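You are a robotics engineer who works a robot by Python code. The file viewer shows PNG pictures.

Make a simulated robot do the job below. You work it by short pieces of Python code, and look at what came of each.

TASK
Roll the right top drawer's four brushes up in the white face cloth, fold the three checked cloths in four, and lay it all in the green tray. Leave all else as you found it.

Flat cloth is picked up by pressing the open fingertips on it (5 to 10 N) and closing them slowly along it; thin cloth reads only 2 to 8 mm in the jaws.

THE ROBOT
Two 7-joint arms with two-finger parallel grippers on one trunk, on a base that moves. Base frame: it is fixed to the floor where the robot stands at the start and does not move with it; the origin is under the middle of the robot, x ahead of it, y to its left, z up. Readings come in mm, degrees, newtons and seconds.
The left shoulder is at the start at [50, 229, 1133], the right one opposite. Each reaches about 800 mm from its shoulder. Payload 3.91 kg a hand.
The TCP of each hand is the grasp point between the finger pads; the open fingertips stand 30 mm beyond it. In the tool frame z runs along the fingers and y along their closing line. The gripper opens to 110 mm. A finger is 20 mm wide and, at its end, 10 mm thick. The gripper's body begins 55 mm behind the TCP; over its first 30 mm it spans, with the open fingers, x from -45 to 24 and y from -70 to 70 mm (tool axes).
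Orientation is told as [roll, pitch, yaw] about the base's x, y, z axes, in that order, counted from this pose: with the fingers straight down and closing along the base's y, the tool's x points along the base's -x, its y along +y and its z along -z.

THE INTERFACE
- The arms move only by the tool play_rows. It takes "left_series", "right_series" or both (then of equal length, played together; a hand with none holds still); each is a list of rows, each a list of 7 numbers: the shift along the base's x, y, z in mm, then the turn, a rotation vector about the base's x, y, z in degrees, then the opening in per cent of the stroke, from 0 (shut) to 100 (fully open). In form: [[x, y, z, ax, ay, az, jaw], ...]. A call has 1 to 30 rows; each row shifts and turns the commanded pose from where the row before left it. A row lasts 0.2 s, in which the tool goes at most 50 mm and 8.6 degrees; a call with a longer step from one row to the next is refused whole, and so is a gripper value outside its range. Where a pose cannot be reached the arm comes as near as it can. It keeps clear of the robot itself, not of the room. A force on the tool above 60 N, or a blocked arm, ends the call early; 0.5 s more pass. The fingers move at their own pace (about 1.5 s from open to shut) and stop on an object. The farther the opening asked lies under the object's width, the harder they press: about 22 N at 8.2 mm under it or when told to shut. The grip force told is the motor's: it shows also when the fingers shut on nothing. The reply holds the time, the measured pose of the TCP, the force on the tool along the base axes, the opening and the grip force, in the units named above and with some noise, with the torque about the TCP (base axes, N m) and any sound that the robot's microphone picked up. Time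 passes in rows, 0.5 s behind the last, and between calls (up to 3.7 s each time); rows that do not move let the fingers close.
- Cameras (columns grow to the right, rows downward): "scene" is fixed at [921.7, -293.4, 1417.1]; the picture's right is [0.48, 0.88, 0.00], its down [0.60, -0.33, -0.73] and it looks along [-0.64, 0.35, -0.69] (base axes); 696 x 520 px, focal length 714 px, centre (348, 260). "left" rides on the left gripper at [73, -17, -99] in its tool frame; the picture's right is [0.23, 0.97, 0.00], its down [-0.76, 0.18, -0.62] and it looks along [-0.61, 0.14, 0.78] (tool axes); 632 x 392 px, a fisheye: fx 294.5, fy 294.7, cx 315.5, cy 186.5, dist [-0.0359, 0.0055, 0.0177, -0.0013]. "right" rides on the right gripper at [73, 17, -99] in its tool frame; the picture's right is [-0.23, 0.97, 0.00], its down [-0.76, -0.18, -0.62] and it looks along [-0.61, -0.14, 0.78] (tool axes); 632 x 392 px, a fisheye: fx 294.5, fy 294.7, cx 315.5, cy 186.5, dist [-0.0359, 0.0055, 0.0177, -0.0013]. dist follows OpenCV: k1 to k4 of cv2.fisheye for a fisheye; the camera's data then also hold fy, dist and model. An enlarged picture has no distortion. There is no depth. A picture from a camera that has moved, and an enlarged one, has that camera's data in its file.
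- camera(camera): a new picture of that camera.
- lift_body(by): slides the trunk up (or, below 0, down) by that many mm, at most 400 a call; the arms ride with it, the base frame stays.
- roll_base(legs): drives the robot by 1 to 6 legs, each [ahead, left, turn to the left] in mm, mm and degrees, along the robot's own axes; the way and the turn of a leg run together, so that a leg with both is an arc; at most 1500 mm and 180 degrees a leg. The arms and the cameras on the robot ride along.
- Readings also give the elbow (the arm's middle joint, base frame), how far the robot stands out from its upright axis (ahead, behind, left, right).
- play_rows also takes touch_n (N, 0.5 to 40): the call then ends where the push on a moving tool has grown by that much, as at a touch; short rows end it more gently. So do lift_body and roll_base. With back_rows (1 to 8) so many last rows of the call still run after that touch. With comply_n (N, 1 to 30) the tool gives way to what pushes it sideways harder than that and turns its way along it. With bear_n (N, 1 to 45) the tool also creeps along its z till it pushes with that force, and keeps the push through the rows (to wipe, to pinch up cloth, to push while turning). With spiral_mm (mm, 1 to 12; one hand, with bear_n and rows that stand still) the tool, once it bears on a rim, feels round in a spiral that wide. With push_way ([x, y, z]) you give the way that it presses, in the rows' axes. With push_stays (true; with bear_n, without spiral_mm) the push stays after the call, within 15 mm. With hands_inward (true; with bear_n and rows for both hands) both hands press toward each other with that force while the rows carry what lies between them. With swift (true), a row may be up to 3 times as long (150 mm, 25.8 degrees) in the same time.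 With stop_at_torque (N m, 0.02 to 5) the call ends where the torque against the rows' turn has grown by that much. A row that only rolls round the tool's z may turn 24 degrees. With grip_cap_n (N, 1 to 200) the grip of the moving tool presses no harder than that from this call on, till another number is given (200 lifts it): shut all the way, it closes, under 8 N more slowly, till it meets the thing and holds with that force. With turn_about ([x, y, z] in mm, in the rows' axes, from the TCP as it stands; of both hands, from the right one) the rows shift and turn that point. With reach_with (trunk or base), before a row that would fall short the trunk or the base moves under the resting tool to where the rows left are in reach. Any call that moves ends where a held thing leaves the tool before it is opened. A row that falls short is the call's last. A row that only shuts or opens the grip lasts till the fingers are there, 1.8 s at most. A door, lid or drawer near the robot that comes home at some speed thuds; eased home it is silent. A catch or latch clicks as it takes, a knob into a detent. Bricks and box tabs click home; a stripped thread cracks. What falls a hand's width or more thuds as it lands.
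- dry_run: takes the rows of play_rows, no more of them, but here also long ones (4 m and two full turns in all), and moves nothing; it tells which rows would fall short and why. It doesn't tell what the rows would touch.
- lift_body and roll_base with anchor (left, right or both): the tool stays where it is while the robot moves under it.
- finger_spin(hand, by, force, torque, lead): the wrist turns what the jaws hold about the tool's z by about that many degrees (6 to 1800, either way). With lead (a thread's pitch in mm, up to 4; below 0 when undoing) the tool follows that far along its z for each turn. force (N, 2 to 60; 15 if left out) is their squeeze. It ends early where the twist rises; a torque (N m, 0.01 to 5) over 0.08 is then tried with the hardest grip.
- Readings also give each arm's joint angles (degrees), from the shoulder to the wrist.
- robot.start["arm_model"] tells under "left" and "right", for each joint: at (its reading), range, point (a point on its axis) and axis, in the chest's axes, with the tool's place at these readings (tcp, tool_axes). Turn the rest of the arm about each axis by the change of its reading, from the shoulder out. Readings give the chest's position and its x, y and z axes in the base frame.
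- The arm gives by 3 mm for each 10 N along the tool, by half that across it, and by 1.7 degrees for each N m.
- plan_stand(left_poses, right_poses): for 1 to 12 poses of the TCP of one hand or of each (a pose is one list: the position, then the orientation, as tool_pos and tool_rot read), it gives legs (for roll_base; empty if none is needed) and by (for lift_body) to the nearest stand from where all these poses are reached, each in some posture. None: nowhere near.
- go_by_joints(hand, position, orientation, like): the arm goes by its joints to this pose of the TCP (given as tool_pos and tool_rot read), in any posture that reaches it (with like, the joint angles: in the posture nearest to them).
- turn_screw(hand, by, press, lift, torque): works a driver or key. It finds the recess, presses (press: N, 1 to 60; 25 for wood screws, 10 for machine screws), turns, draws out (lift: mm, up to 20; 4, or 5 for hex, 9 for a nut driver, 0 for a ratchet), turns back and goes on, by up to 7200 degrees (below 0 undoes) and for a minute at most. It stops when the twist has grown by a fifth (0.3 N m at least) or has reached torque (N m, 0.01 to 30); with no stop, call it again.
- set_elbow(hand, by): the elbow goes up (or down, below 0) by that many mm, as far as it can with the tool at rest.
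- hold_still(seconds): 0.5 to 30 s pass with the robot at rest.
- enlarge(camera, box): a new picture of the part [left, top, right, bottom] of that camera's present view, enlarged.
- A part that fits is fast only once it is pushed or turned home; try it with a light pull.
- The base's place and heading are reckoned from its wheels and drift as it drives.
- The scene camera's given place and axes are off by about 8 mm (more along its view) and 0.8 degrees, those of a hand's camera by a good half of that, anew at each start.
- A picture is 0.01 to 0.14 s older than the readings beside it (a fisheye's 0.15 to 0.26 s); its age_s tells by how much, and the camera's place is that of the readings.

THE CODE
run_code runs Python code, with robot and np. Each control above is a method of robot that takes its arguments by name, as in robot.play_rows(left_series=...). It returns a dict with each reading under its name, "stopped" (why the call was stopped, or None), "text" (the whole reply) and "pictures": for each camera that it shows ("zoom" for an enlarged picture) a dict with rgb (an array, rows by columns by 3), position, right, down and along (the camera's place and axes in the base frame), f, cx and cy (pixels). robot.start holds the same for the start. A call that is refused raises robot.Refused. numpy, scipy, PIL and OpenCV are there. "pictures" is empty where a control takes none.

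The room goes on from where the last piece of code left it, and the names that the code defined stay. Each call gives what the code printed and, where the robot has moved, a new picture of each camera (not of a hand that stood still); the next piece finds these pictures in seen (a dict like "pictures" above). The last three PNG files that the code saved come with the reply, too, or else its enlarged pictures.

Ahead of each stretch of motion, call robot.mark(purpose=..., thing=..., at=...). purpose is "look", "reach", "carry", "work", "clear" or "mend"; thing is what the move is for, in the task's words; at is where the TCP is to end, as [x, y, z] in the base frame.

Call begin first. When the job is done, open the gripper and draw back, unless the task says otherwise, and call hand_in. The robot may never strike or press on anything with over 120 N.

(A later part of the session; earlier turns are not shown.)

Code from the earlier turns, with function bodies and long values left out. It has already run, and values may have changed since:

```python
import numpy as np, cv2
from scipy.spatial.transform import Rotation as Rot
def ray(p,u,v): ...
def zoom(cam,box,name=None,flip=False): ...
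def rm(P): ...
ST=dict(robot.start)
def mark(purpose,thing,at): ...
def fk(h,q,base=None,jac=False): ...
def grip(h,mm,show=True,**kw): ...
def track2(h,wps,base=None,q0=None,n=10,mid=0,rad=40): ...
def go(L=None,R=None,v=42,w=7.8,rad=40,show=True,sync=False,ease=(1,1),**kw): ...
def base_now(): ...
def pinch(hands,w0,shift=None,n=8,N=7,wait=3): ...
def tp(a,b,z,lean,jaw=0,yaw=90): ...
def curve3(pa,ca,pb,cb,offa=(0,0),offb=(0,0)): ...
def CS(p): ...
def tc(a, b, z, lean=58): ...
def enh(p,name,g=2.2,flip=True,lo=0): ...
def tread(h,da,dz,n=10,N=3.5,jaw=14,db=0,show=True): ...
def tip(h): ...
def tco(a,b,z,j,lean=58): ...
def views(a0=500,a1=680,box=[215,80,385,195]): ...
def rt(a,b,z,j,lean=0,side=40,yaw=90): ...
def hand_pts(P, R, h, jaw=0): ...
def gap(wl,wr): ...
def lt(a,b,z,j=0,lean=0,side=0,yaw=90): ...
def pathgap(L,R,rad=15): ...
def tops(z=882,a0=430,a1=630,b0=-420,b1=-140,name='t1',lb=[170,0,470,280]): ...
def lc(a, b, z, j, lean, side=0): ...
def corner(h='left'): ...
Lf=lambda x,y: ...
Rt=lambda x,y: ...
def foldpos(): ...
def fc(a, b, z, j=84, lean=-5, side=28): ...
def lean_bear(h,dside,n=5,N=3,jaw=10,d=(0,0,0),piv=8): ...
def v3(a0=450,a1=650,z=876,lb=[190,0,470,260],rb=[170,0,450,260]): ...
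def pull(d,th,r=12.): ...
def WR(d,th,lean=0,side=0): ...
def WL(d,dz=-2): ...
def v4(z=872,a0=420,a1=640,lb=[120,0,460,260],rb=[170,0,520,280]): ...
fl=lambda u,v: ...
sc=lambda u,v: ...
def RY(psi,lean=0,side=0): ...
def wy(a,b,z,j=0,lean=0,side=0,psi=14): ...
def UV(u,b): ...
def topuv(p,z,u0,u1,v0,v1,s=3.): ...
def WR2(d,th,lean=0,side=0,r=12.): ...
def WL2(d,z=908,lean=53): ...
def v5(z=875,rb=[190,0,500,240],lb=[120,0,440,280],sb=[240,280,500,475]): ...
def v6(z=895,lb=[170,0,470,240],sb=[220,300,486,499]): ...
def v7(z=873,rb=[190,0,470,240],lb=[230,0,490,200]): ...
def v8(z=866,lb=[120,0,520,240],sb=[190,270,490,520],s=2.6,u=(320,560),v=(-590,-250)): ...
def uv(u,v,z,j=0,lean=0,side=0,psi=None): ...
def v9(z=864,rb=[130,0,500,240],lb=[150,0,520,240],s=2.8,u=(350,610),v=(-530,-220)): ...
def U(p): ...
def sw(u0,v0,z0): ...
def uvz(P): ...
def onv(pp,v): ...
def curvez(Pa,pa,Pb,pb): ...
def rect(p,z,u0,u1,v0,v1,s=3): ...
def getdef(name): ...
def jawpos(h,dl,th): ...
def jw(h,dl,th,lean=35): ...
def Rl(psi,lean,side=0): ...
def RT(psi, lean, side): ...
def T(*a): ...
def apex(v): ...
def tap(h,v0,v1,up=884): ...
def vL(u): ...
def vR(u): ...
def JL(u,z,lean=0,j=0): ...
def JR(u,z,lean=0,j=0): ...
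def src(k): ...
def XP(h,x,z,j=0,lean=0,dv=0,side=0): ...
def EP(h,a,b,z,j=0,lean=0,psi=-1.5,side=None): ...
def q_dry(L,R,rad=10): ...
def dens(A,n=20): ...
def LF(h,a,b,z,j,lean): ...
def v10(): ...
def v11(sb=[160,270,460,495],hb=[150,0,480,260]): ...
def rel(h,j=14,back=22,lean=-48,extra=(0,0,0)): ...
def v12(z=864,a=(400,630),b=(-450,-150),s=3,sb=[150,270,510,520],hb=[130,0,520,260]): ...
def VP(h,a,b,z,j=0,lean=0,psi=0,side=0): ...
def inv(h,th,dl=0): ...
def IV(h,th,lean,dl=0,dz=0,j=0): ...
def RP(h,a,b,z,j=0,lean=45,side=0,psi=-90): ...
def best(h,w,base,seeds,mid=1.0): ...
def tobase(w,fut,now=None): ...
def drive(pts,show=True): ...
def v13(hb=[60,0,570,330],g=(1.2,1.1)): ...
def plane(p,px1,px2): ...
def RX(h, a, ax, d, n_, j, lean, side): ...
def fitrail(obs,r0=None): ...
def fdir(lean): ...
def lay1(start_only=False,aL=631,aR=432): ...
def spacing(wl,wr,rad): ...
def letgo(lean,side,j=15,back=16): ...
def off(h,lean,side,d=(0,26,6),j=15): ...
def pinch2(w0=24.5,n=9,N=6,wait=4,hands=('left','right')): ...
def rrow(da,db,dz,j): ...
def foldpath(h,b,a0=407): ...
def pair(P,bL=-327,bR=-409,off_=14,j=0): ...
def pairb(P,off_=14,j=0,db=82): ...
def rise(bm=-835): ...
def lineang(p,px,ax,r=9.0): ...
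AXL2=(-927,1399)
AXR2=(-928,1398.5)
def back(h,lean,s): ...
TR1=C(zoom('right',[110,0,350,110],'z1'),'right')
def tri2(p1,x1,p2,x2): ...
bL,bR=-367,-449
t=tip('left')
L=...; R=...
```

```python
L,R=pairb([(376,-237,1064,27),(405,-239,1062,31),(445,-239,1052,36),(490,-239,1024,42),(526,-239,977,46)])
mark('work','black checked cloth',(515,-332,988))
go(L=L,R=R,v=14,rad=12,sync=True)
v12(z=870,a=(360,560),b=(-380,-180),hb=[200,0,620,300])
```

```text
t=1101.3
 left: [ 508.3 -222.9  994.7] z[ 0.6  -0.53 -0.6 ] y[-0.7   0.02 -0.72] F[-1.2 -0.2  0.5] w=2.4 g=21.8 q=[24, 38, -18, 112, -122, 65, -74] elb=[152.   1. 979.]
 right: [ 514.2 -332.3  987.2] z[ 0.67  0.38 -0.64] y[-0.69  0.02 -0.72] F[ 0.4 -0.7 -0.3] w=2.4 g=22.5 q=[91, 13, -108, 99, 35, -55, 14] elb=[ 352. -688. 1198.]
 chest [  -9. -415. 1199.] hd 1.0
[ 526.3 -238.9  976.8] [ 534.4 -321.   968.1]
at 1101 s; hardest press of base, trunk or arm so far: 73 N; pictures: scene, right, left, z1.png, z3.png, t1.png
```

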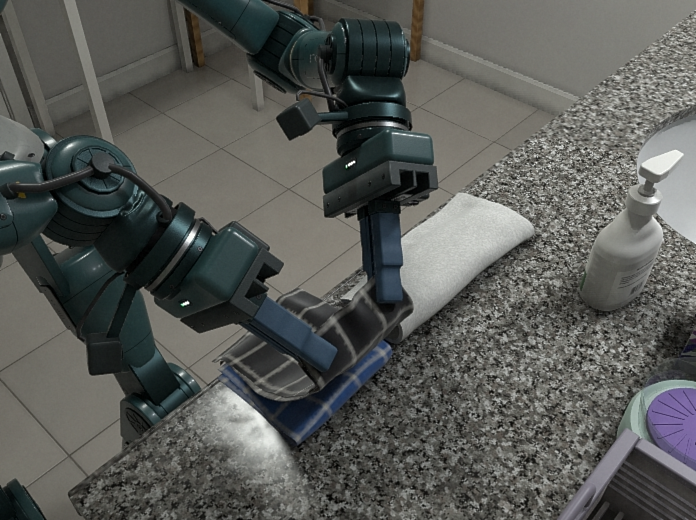

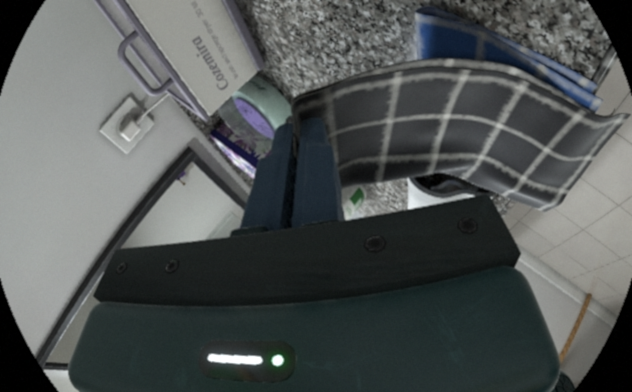

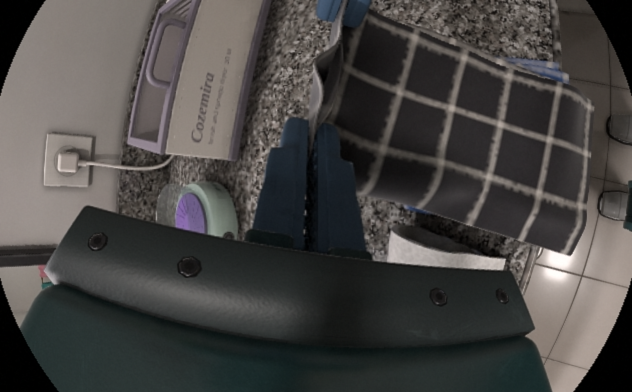

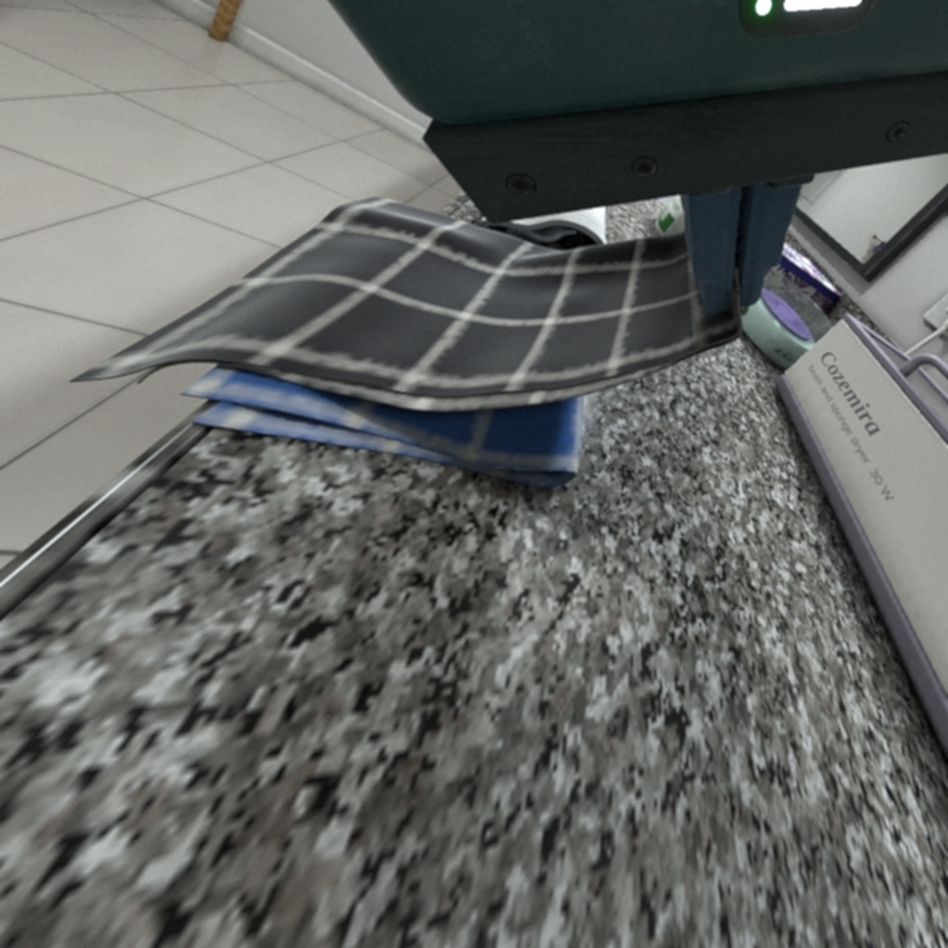

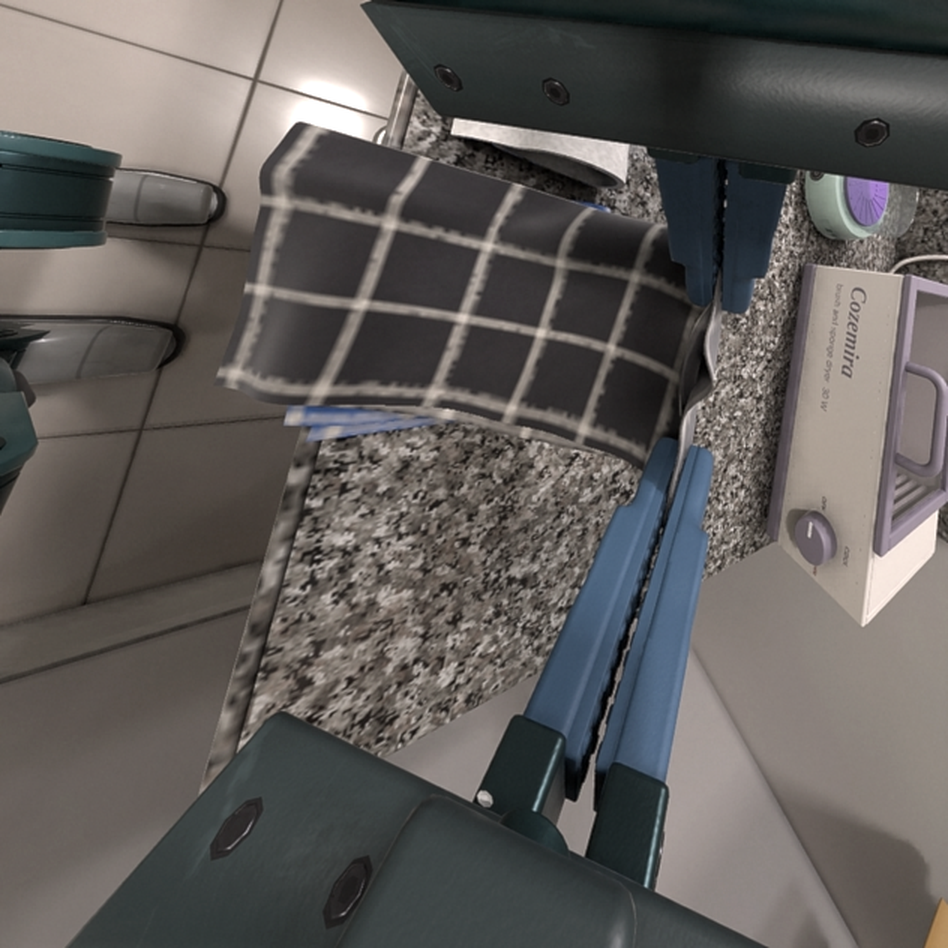

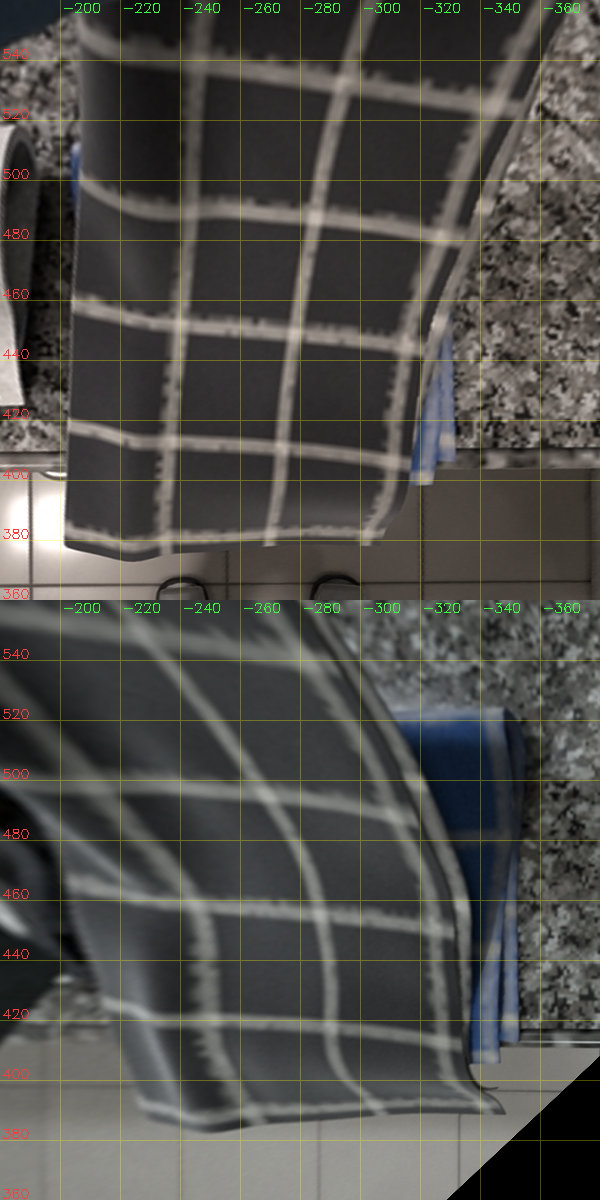

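```python
L,R=pairb([(545,-236,980,46),(556,-235,968,47)])
go(L=L,R=R,v=9,rad=8,sync=True)
v12(z=870,a=(360,560),b=(-380,-180),hb=[200,0,620,300])
```

```text
t=1102.9
 left: [ 537.9 -219.3  985. ] z[ 0.61 -0.53 -0.58] y[-0.68  0.02 -0.73] F[-1.3 -0.2  0.4] w=2.4 g=21.8 q=[27, 36, -20, 105, -122, 63, -79] elb=[167.  -8. 980.]
 right: [ 545.  -328.1  978.7] z[ 0.68  0.37 -0.63] y[-0.68  0.02 -0.73] F[ 0.4 -0.4 -0.2] w=2.4 g=22.4 q=[90, 11, -108, 91, 36, -50, 11] elb=[ 353. -679. 1190.]
 chest [  -9. -415. 1199.] hd 1.0
[ 556.3 -235.2  967.5] [ 565.4 -316.9  959.8]
at 1103 s; hardest press of base, trunk or arm so far: 73 N; pictures: scene, right, left, z1.png, z3.png, t1.png
```

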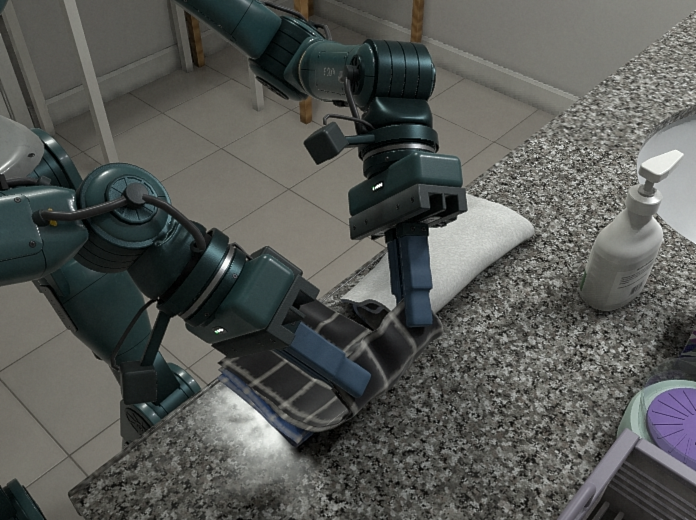

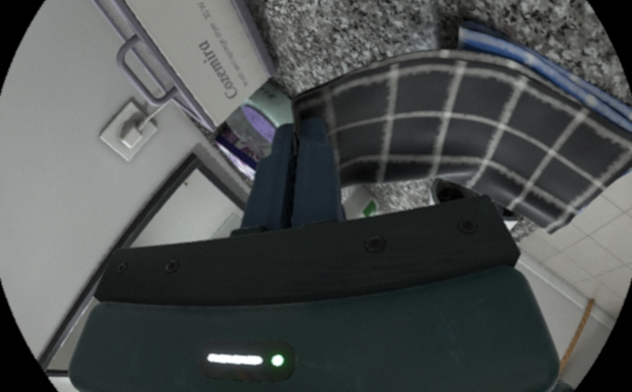

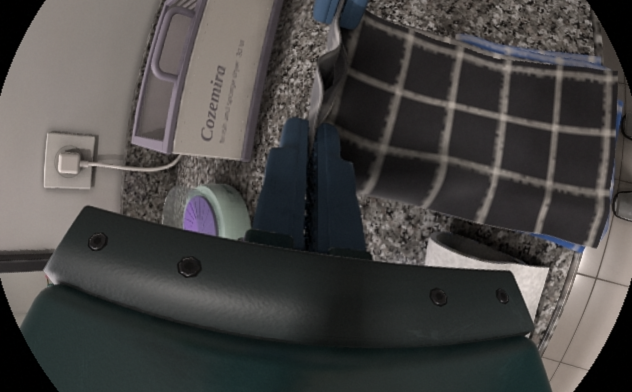

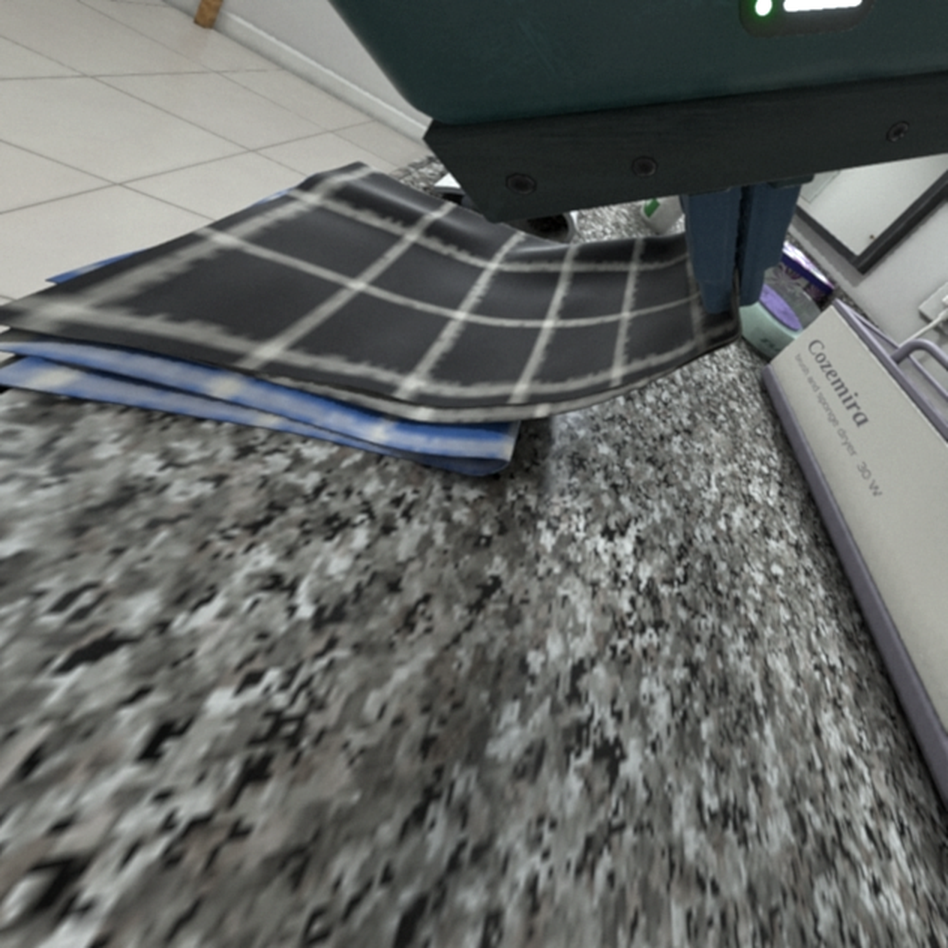

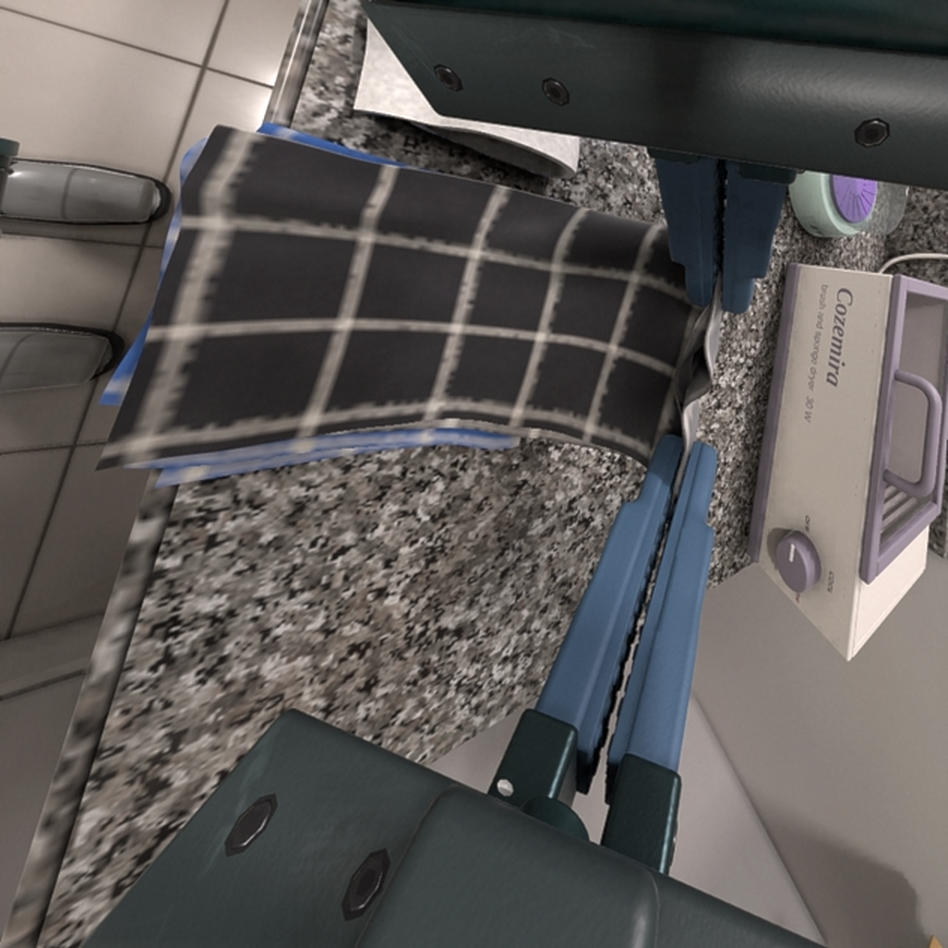

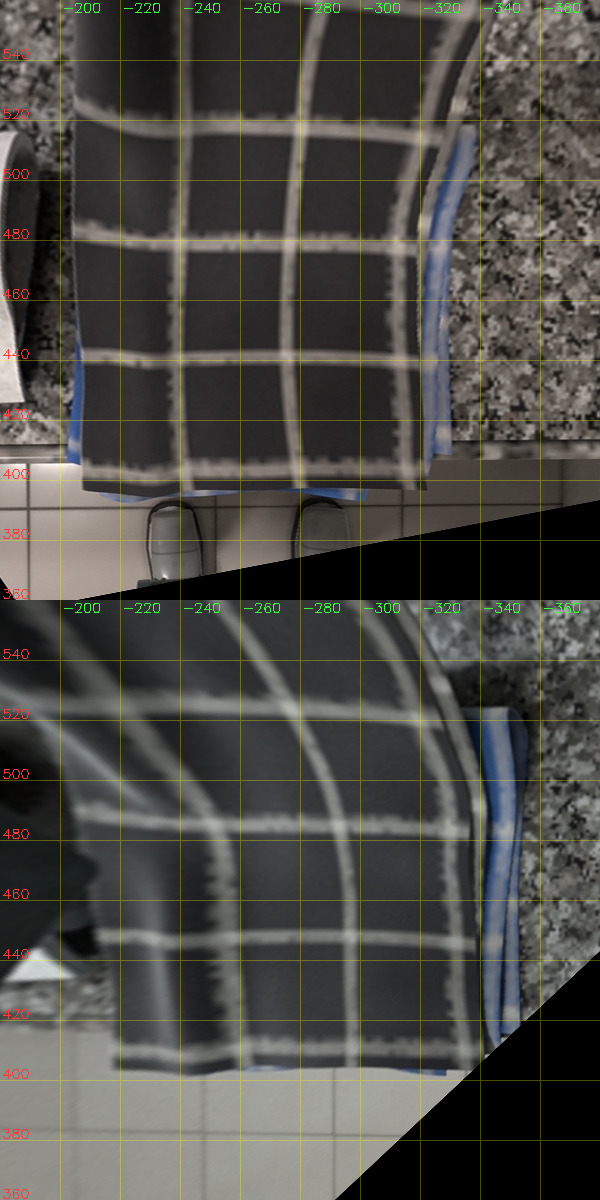

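```python
L,R=pairb([(535,-233,955,48),(492,-231,934,54),(450,-230,915,60),(417,-230,899,66)])
mark('work','black checked cloth',(404,-323,906))
go(L=L,R=R,v=13,rad=15,sync=True)
v13(hb=[140,0,540,280],g=(1.5,1.5)); zoom('scene',[170,240,470,465],'z2');
```

```text
t=1106.4
 left: [ 393.7 -213.8  909.6] z[ 0.77 -0.54 -0.35] y[-0.41  0.01 -0.91] F[-1.4 -0.3  0.8] w=2.4 g=22.6 q=[-19, 42, -9, 125, -129, 25, -94] elb=[-23.  19. 975.]
 right: [ 404.  -323.7  906. ] z[ 0.85  0.36 -0.38] y[-0.41  0.01 -0.91] F[ 1.2 -0.5 -0.5] w=2.4 g=22.4 q=[73, 5, -120, 108, -7, -83, 31] elb=[ 339. -650. 1101.]
 chest [  -9. -415. 1200.] hd 1.0
[ 416.8 -229.8  899.2] [ 429.6 -312.7  894.7]
at 1106 s; hardest press of base, trunk or arm so far: 73 N; pictures: scene, right, left, z1.png, z3.png, z2.png
```

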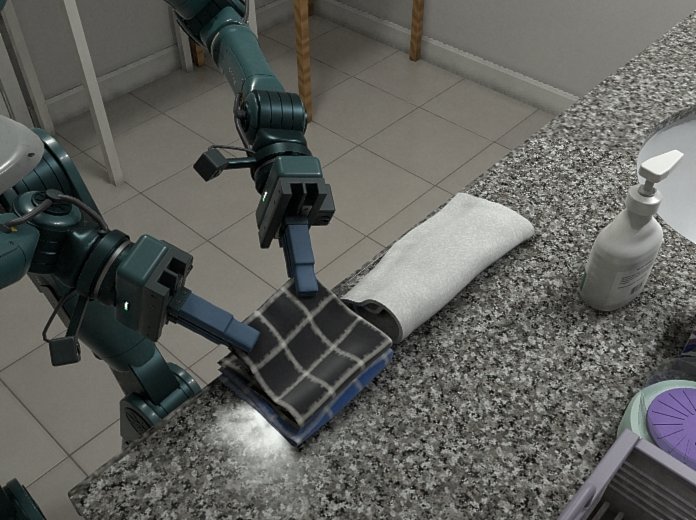

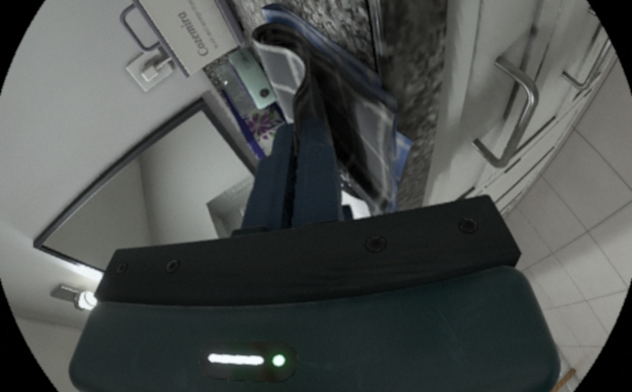

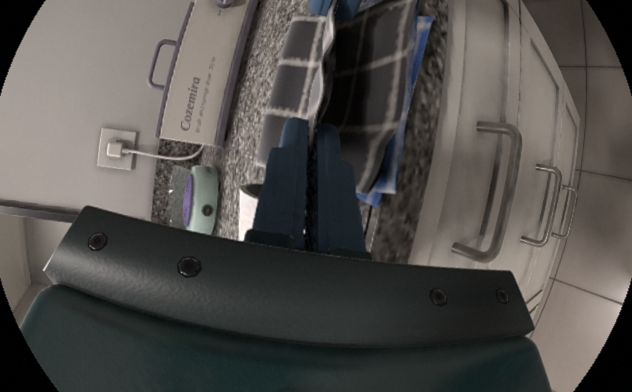

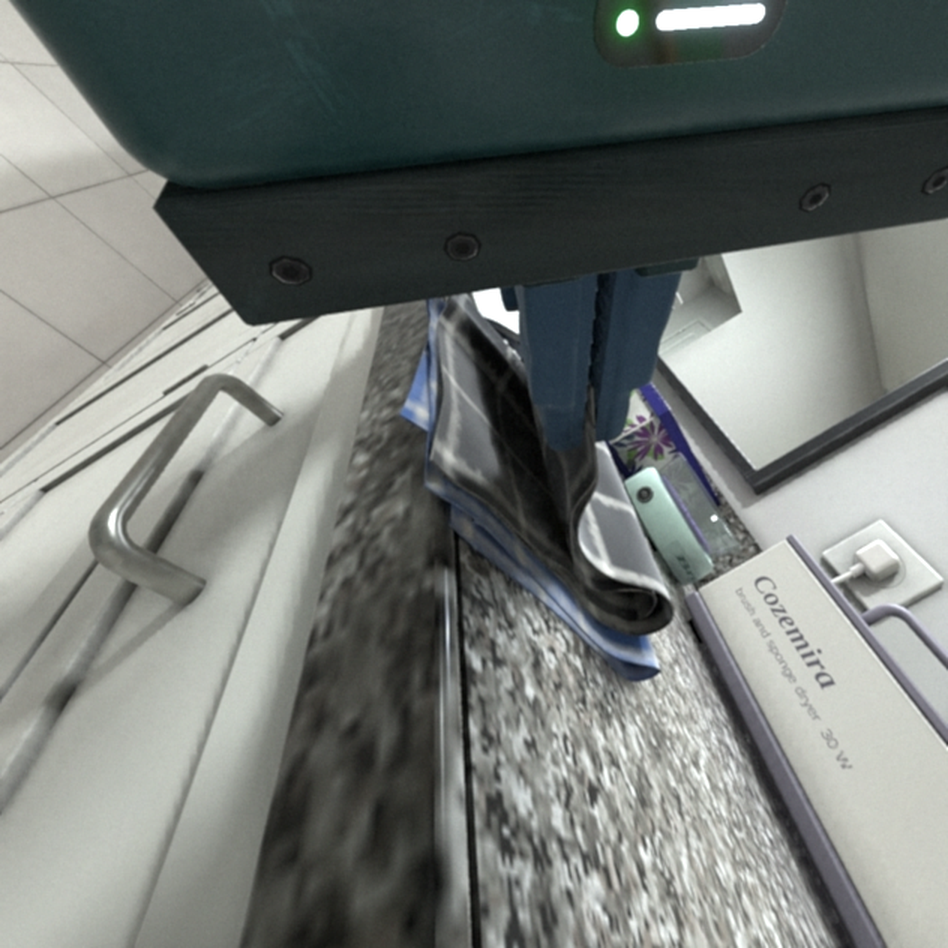

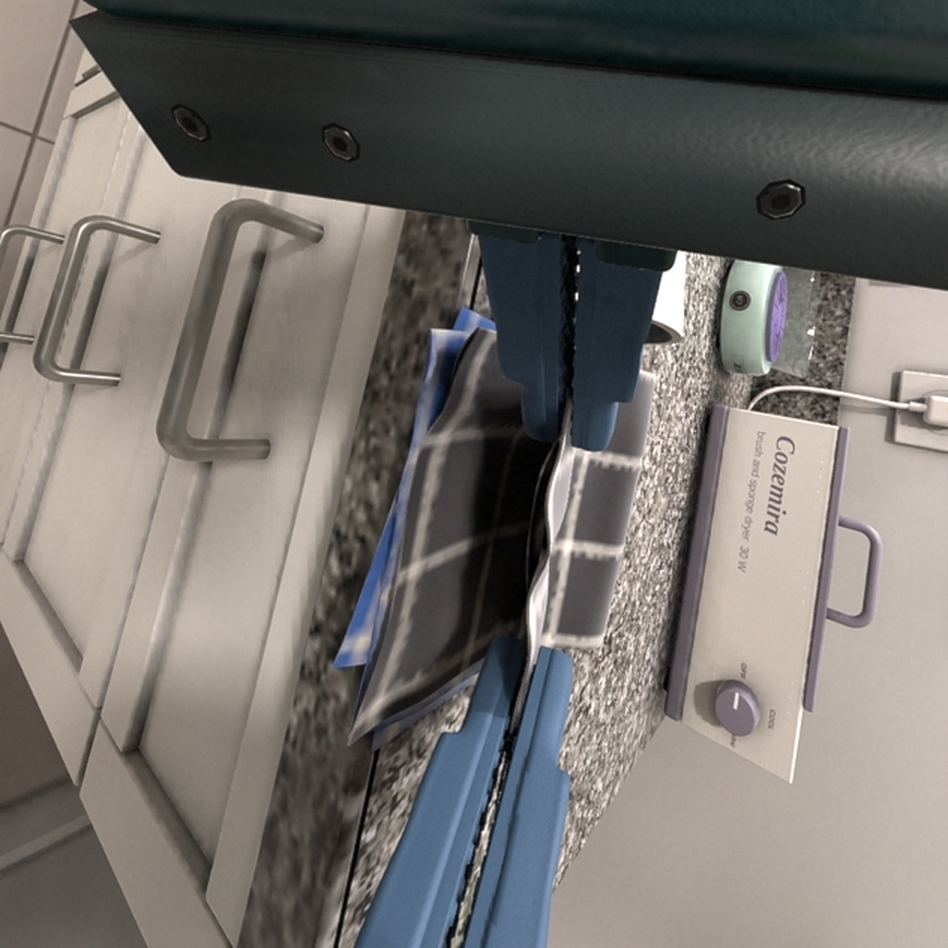

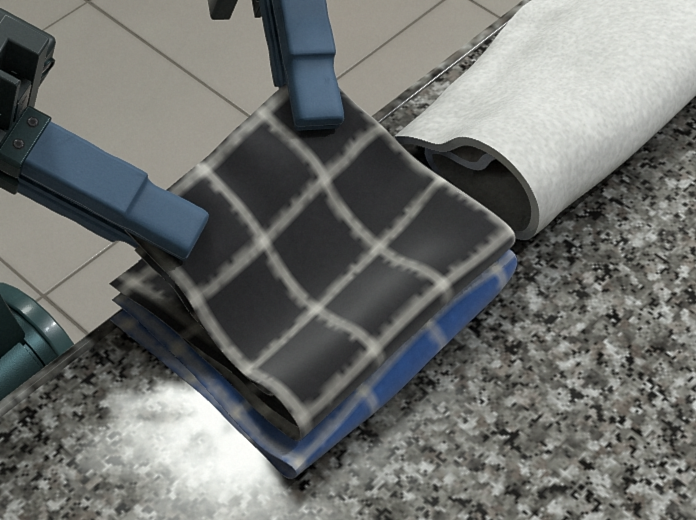

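```python
def release2():
    tl,tr=tip('left'),tip('right')
    L=[EP('left',tl[0]+6,tl[1],tl[2]+1,15,63),EP('left',tl[0]-10,tl[1]+7,tl[2]+0,19,58),EP('left',tl[0]-38,tl[1]+14,tl[2]+2,22,55)]
    R=[EP('right',tr[0]+7,tr[1],tr[2]+3,15,63),EP('right',tr[0]-14,tr[1]-5,tr[2]+2,18,58),EP('right',tr[0]-48,tr[1]-11,tr[2]+4,20,55)]
    go(L=L[:1],R=R[:1],v=3,sync=True,show=False)
    go(L=L[1:],R=R[1:],v=9,rad=8,sync=True)
mark('clear','black checked cloth',(358,-335,915))
release2()
v13(hb=[140,0,540,280],g=(1.5,1.5)); zoom('scene',[170,240,470,465],'z2');
```

```text
t=1110.0
 left: [ 357.8 -199.6  915.2] z[ 0.69 -0.53 -0.49] y[-0.57  0.02 -0.82] F[-1.2 -0.2  0.5] w=21.9 g=0.0 q=[-26, 46, -1, 132, -127, 36, -85] elb=[-41.  37. 997.]
 right: [ 358.9 -335.5  913.5] z[ 0.77  0.37 -0.53] y[-0.57  0.02 -0.82] F[ 0.8 -0.6 -0.6] w=18.9 g=0.0 q=[74, 8, -116, 119, 3, -85, 30] elb=[ 340. -663. 1103.]
 chest [  -9. -416. 1199.] hd 1.0
[ 378.5 -215.5  900.4] [ 381.9 -324.4  897.7]
at 1110 s; hardest press of base, trunk or arm so far: 73 N; pictures: scene, right, left, z1.png, z3.png, z2.png
```

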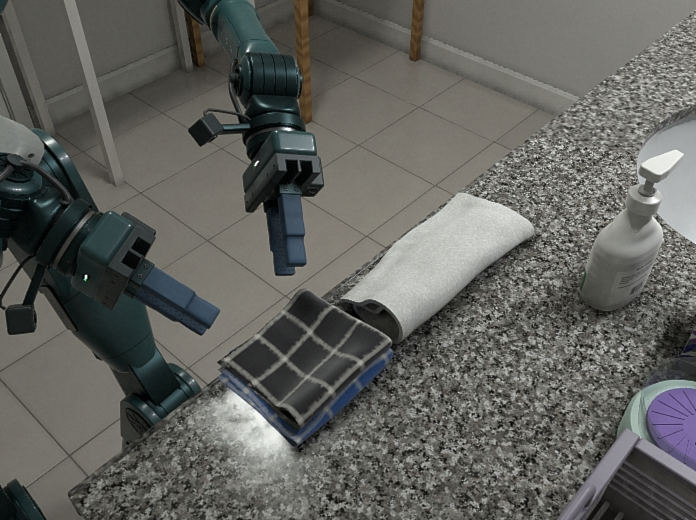

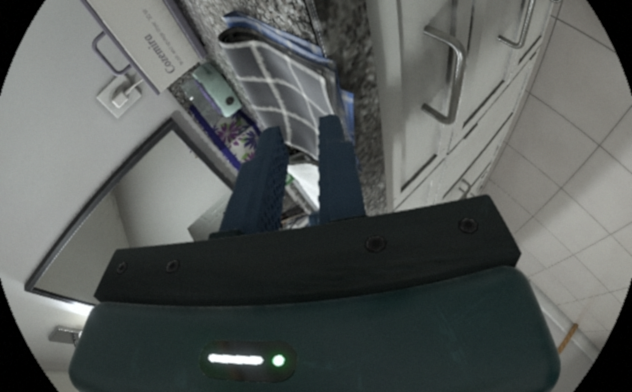

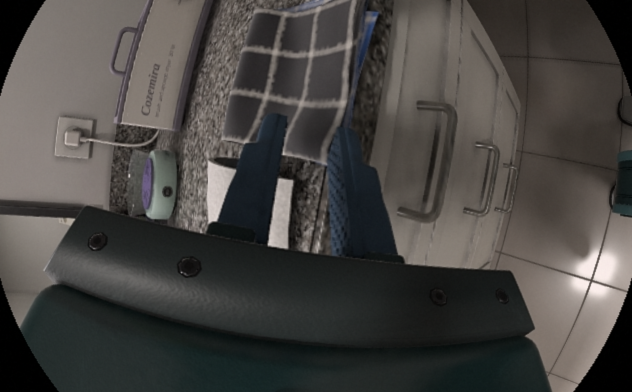

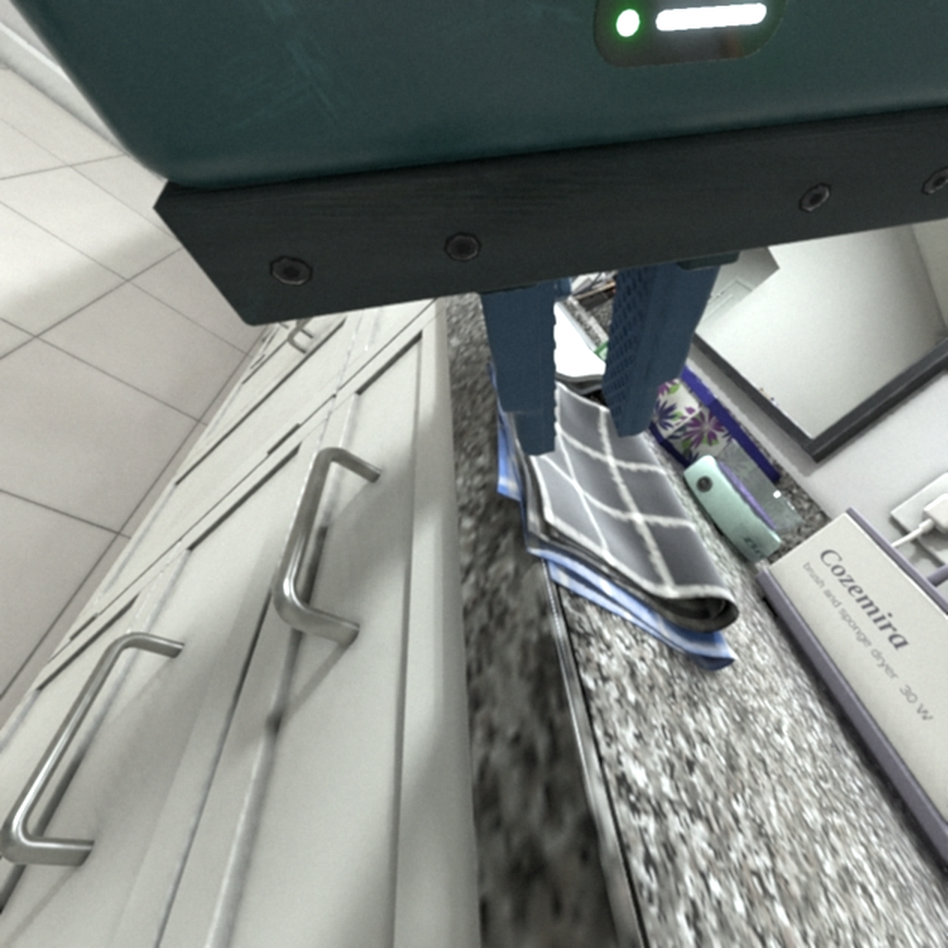

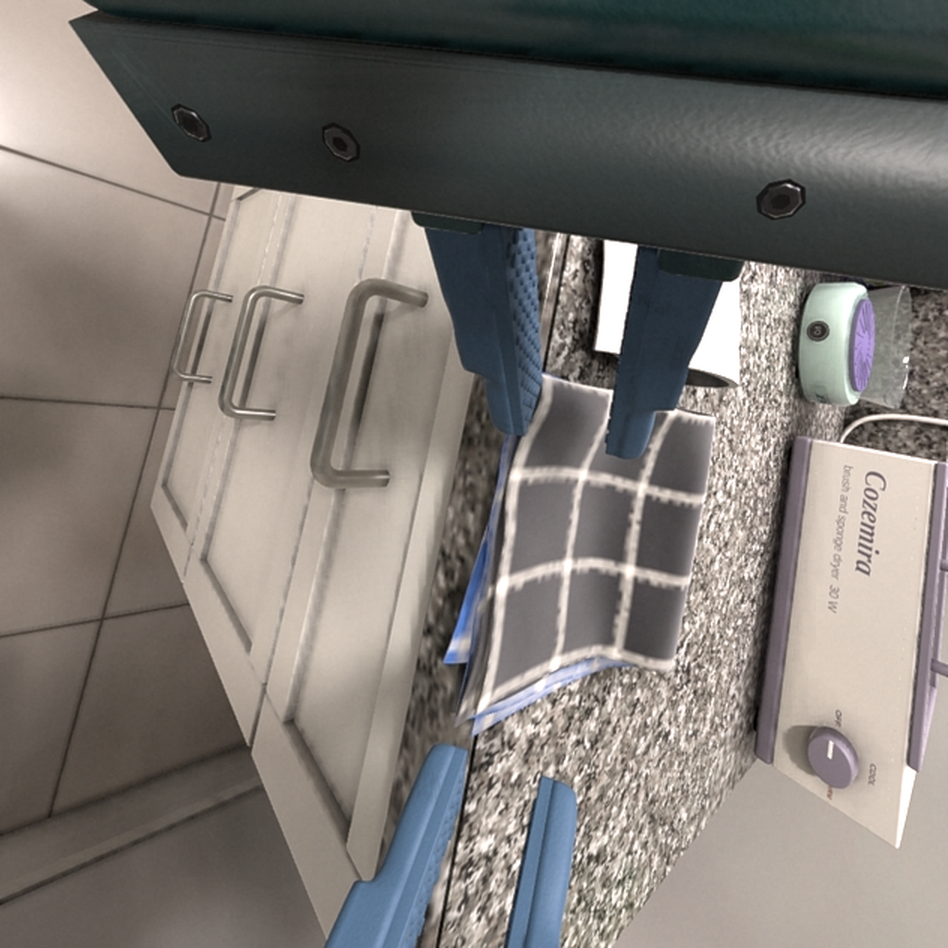

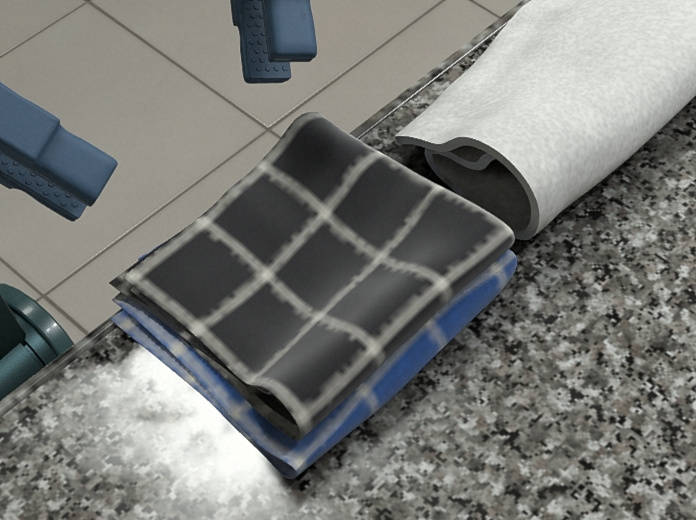

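```python
oT=[(TR1,(807,710),-1),(TR1,(913,940),-1),(TR1,(858,714),1),(TR1,(944,874),1)]
print(fitrail(oT,7))
axT=np.array([-928,1399.]); 
c0=rm(ray(TR1,*fl(830,712))[0]); f0=fitrail(oT,7)[0][:2]; 
axT=c0[1:]+(f0-c0[1:])*np.linalg.norm(axT-c0[1:])/np.linalg.norm(f0-c0[1:]); print(axT)
for px in[(825,702),(822,695),(770,600),(737,528),(705,470),(668,420),(645,381),(627,347),(624,339)]: print(lineang(TR1,px,axT))
def redplan(ST_,sL,sR,lL=52,lR=52,aL=577,aR=381):
    L=[EP('left',420,-250,1010,26,42,side=-28),tobase(RP('left',aL-130,-720,1250,28,42,sL-12),ST_),tobase(RP('left',aL-50,-800,1440,30,52,sL),ST_)]
    R=[EP('right',420,-390,1010,26,45,side=22),tobase(RP('right',aR-100,-750,1250,28,45,sR),ST_),tobase(RP('right',aR-50,-800,1440,30,52,sR),ST_)]
    L2=L+[tobase(w,ST_) for w in (RX('left',aL,AXL2,-40,0,30,lL,sL),RX('left',aL,AXL2,4,0,30,lL,sL),RP('left',aL-30,-785,1442,0,44,sL))]
    R2=R+[tobase(w,ST_) for w in (RX('right',aR,AXR2,-40,0,30,lR,sR),RX('right',aR,AXR2,4,0,30,lR,sR),RP('right',aR-30,-785,1442,0,44,sR))]
    return L,R,L2,R2
for ST_ in[(62,-440,-60),(62,-480,-55),(62,-440,-45)]:
    for sL,sR in((15,30),(20,35)):
        L,R,L2,R2=redplan(ST_,sL,sR); d=q_dry(L2,R2,5)
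        Q,E=track2('right',R2[:5],rad=5); e=rm(fk('right',Q[-1])[2][3]); bn=base_now()
        e2=Rot.from_euler('z',ST_[2]-bn[2],degrees=True).apply(e-np.array([bn[0],bn[1],0]))+np.array([ST_[0],ST_[1],0])
        print(ST_,sL,sR,round(min(pathgap(L2,R2))),e2.round(),d[0],d[1][:200])
```

```text
(array([-907.8, 1406.4,    7.5]), array([ 0.9, -0.8,  0.2, -0.3]))
[-928.20479697 1399.61381149]
(array([ 350.6, -919.7, 1402.5]), 72)
(array([ 353.1, -919.7, 1402.6]), 70)
(array([ 391.7, -919.5, 1401.9]), 76)
(array([ 427.8, -920. , 1403.3]), 66)
(array([ 463.5, -919.8, 1402.7]), 70)
(array([ 503.5, -919.4, 1397.8]), 102)
(array([ 540. , -920. , 1395.8]), 115)
(array([ 575.5, -920.4, 1395.1]), 120)
(array([ 583.2, -920.1, 1395.7]), 116)
(62, -440, -60) 15 30 70 [  12. -827. 1368.] 24 right hand would fall short: row 11, 12, 13, 14, 15, 24 (row 11: the arm would meet the robot's body; short by 25.0 mm and 1.0 degrees; another posture of the arm reaches the last pose; with reach_wit
(62, -440, -60) 20 35 65 [  -2. -840. 1359.] 24 right hand would fall short: row 11, 12, 13, 14, 15, 24 (row 11: the arm would meet the robot's body; short by 17.0 mm and 1.0 degrees; another posture of the arm reaches the last pose; with reach_wit
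(62, -480, -55) 15 30 70 [  24. -880. 1373.] 24 right hand would fall short: row 10, 11, 12, 13, 14, 15, 16, 23, 24 (row 10: the arm would meet the robot's body; short by 6.0 mm and 1.0 degrees; another posture of the arm reaches the last pose; wit
(62, -480, -55) 20 35 65 [  14. -893. 1361.] 24 right hand would fall short: row 11, 12, 13, 14, 15, 16, 23, 24 (row 11: the arm would meet the robot's body; short by 38.0 mm and 2.0 degrees; another posture of the arm reaches the last pose; with r
(62, -440, -45) 15 30 70 [  28. -881. 1367.] 24 right hand would fall short: row 11, 12, 13, 14, 15, 16, 24 (row 11: the arm would meet the robot's body; short by 12.0 mm and 1.0 degrees; another posture of the arm reaches the last pose; with reach
(62, -440, -45) 20 35 65 [  21. -895. 1351.] 24 right hand would fall short: row 11, 12, 13, 14, 15, 16, 24 (row 11: the arm would meet the robot's body; short by 7.0 mm and 1.0 degrees; another posture of the arm reaches the last pose; with reach_
at 1110 s; hardest press of base, trunk or arm so far: 73 N; pictures: scene
```

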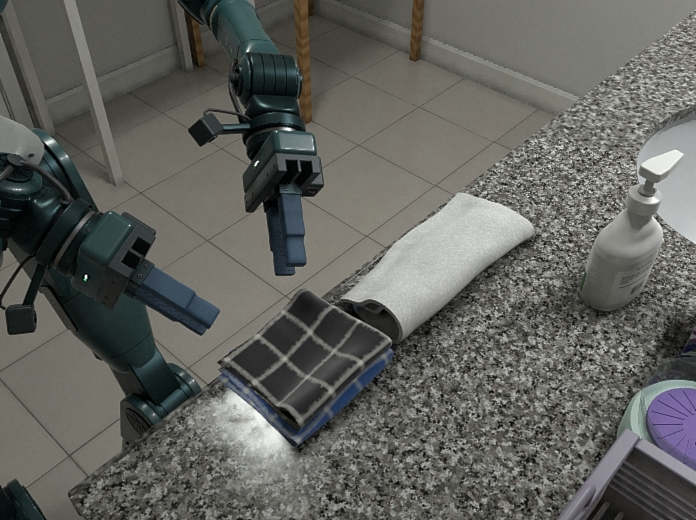

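```python
def redplan(ST_,sL,sR,lL=62,lR=50,aL=566,aR=372):
    L=[EP('left',420,-250,1010,26,42,side=-28),tobase(RP('left',aL-90,-700,1250,28,42,sL-12),ST_),tobase(RX('left',aL-15,AXL2,-110,0,30,lL,sL),ST_)]
    R=[EP('right',420,-390,1010,26,45,side=22),tobase(RP('right',aR-70,-770,1250,28,45,sR),ST_),tobase(RX('right',aR-15,AXR2,-110,0,30,lR+6,sR),ST_)]
    L2=L+[tobase(w,ST_) for w in (RX('left',aL,AXL2,-40,0,30,lL,sL),RX('left',aL,AXL2,4,0,30,lL,sL),RP('left',aL,-860,1445,0,50,sL))]
    R2=R+[tobase(w,ST_) for w in (RX('right',aR,AXR2,-40,0,30,lR,sR),RX('right',aR,AXR2,4,0,30,lR,sR),RP('right',aR,-860,1445,0,50,sR))]
    return L,R,L2,R2
for ST_ in[(62,-380,-58),(62,-410,-62),(62,-440,-68)]:
    for sL,sR in((12,30),(18,37)):
        L,R,L2,R2=redplan(ST_,sL,sR); d=q_dry(L2,R2,5)
        bn=base_now(); es=[]
        for h,w in(('right',R2[:3]),('right',R2[:5]),('left',L2[:5])):
            Q,E=track2(h,w,rad=5); e=rm(fk(h,Q[-1])[2][3])
            es.append((Rot.from_euler('z',ST_[2]-bn[2],degrees=True).apply(e-np.array([bn[0],bn[1],0]))+np.array([ST_[0],ST_[1],0])).round())
        print(ST_,sL,sR,round(min(pathgap(L2,R2))),*es,d[0],d[1][:130])
```

```text
(62, -380, -58) 12 30 75 [   2. -748. 1407.] [   4. -783. 1363.] [ 474. -528. 1290.] 22 every row is in reach
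(62, -380, -58) 18 37 71 [ -18. -766. 1397.] [ -17. -799. 1352.] [ 473. -530. 1287.] 22 every row is in reach
(62, -410, -62) 12 30 75 [   2. -756. 1410.] [   3. -794. 1367.] [ 511. -552. 1264.] 22 every row is in reach
(62, -410, -62) 18 37 71 [ -17. -775. 1401.] [ -18. -812. 1355.] [ 511. -552. 1265.] 22 every row is in reach
(62, -440, -68) 12 30 75 [   0. -755. 1413.] [   1. -796. 1369.] [ 543. -580. 1245.] 23 every row is in reach
(62, -440, -68) 18 37 71 [ -19. -776. 1405.] [ -20. -814. 1358.] [ 543. -577. 1250.] 23 every row is in reach
at 1110 s; hardest press of base, trunk or arm so far: 73 N; pictures: scene
```

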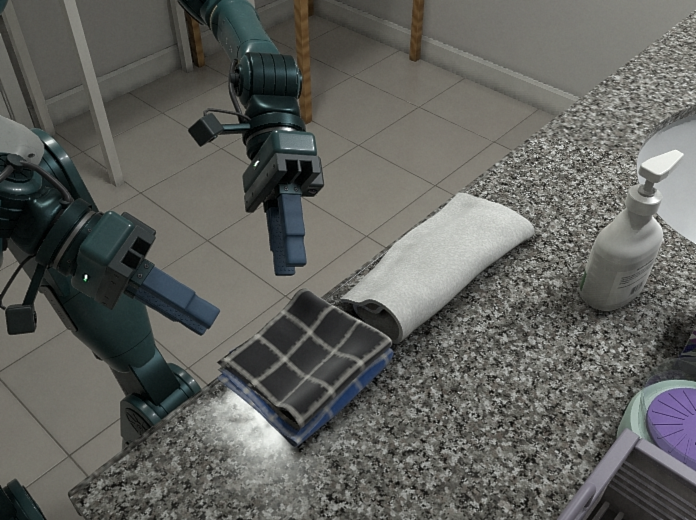

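```python
STR=(56,-390,-58); sL,sR=12,30
L,R,L2,R2=redplan(STR,sL,sR); print(q_dry(L,R,60),min(pathgap(L,R)))
mark('reach','red checked cloth',(345,-820,1475))
go(L=L,R=R,v=42,rad=60,sync=True)
e=rm(np.array(ST['right_elbow'])); rr=np.hypot(e[0]+9,e[1]+415); print(rr); assert rr<430
drive([STR])
v13(hb=[0,0,632,392])
```

```text
(17, 'every row is in reach') 75.2
t=1113.9
 left: [ 599.1 -208.9 1465.1] z[ 0.84 -0.27 -0.46] y[-0.41  0.24 -0.88] F[-1.1  0.1  0.4] w=28.1 g=0.1 q=[109, 26, -45, 65, -117, 86, -82] elb=[ 299.  -57. 1307.]
 right: [ 503.2 -387.7 1475.5] z[ 0.87  0.06 -0.49] y[-0.49  0.29 -0.83] F[ 0.6 -0.3 -0.6] w=29.2 g=0.1 q=[131, 5, -73, 67, 67, -94, -14] elb=[ 276. -645. 1407.]
 chest [  -9. -416. 1200.] hd 1.0
366.5664986713209
t=1117.0
 left: [ 540.2 -811.9 1465. ] z[ 0.19 -0.87 -0.46] y[ 0.    0.47 -0.88] F[-0.7  0.9  0.7] w=28.1 g=0.0 q=[109, 26, -45, 65, -117, 86, -82] elb=[ 520. -476. 1307.]
 right: [ 337.5 -820.  1475.2] z[ 0.49 -0.72 -0.49] y[ 0.01  0.56 -0.83] F[ 0.  -1.1 -0.5] w=29.2 g=0.0 q=[131, 5, -73, 68, 67, -94, -14] elb=[  -0. -755. 1407.]
 chest [  55. -392. 1200.] hd -58.6
[ 546.  -837.9 1451.1] [ 352.3 -841.6 1460.6]
at 1117 s; hardest press of base, trunk or arm so far: 73 N; pictures: scene, right, left, z1.png, z3.png
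```

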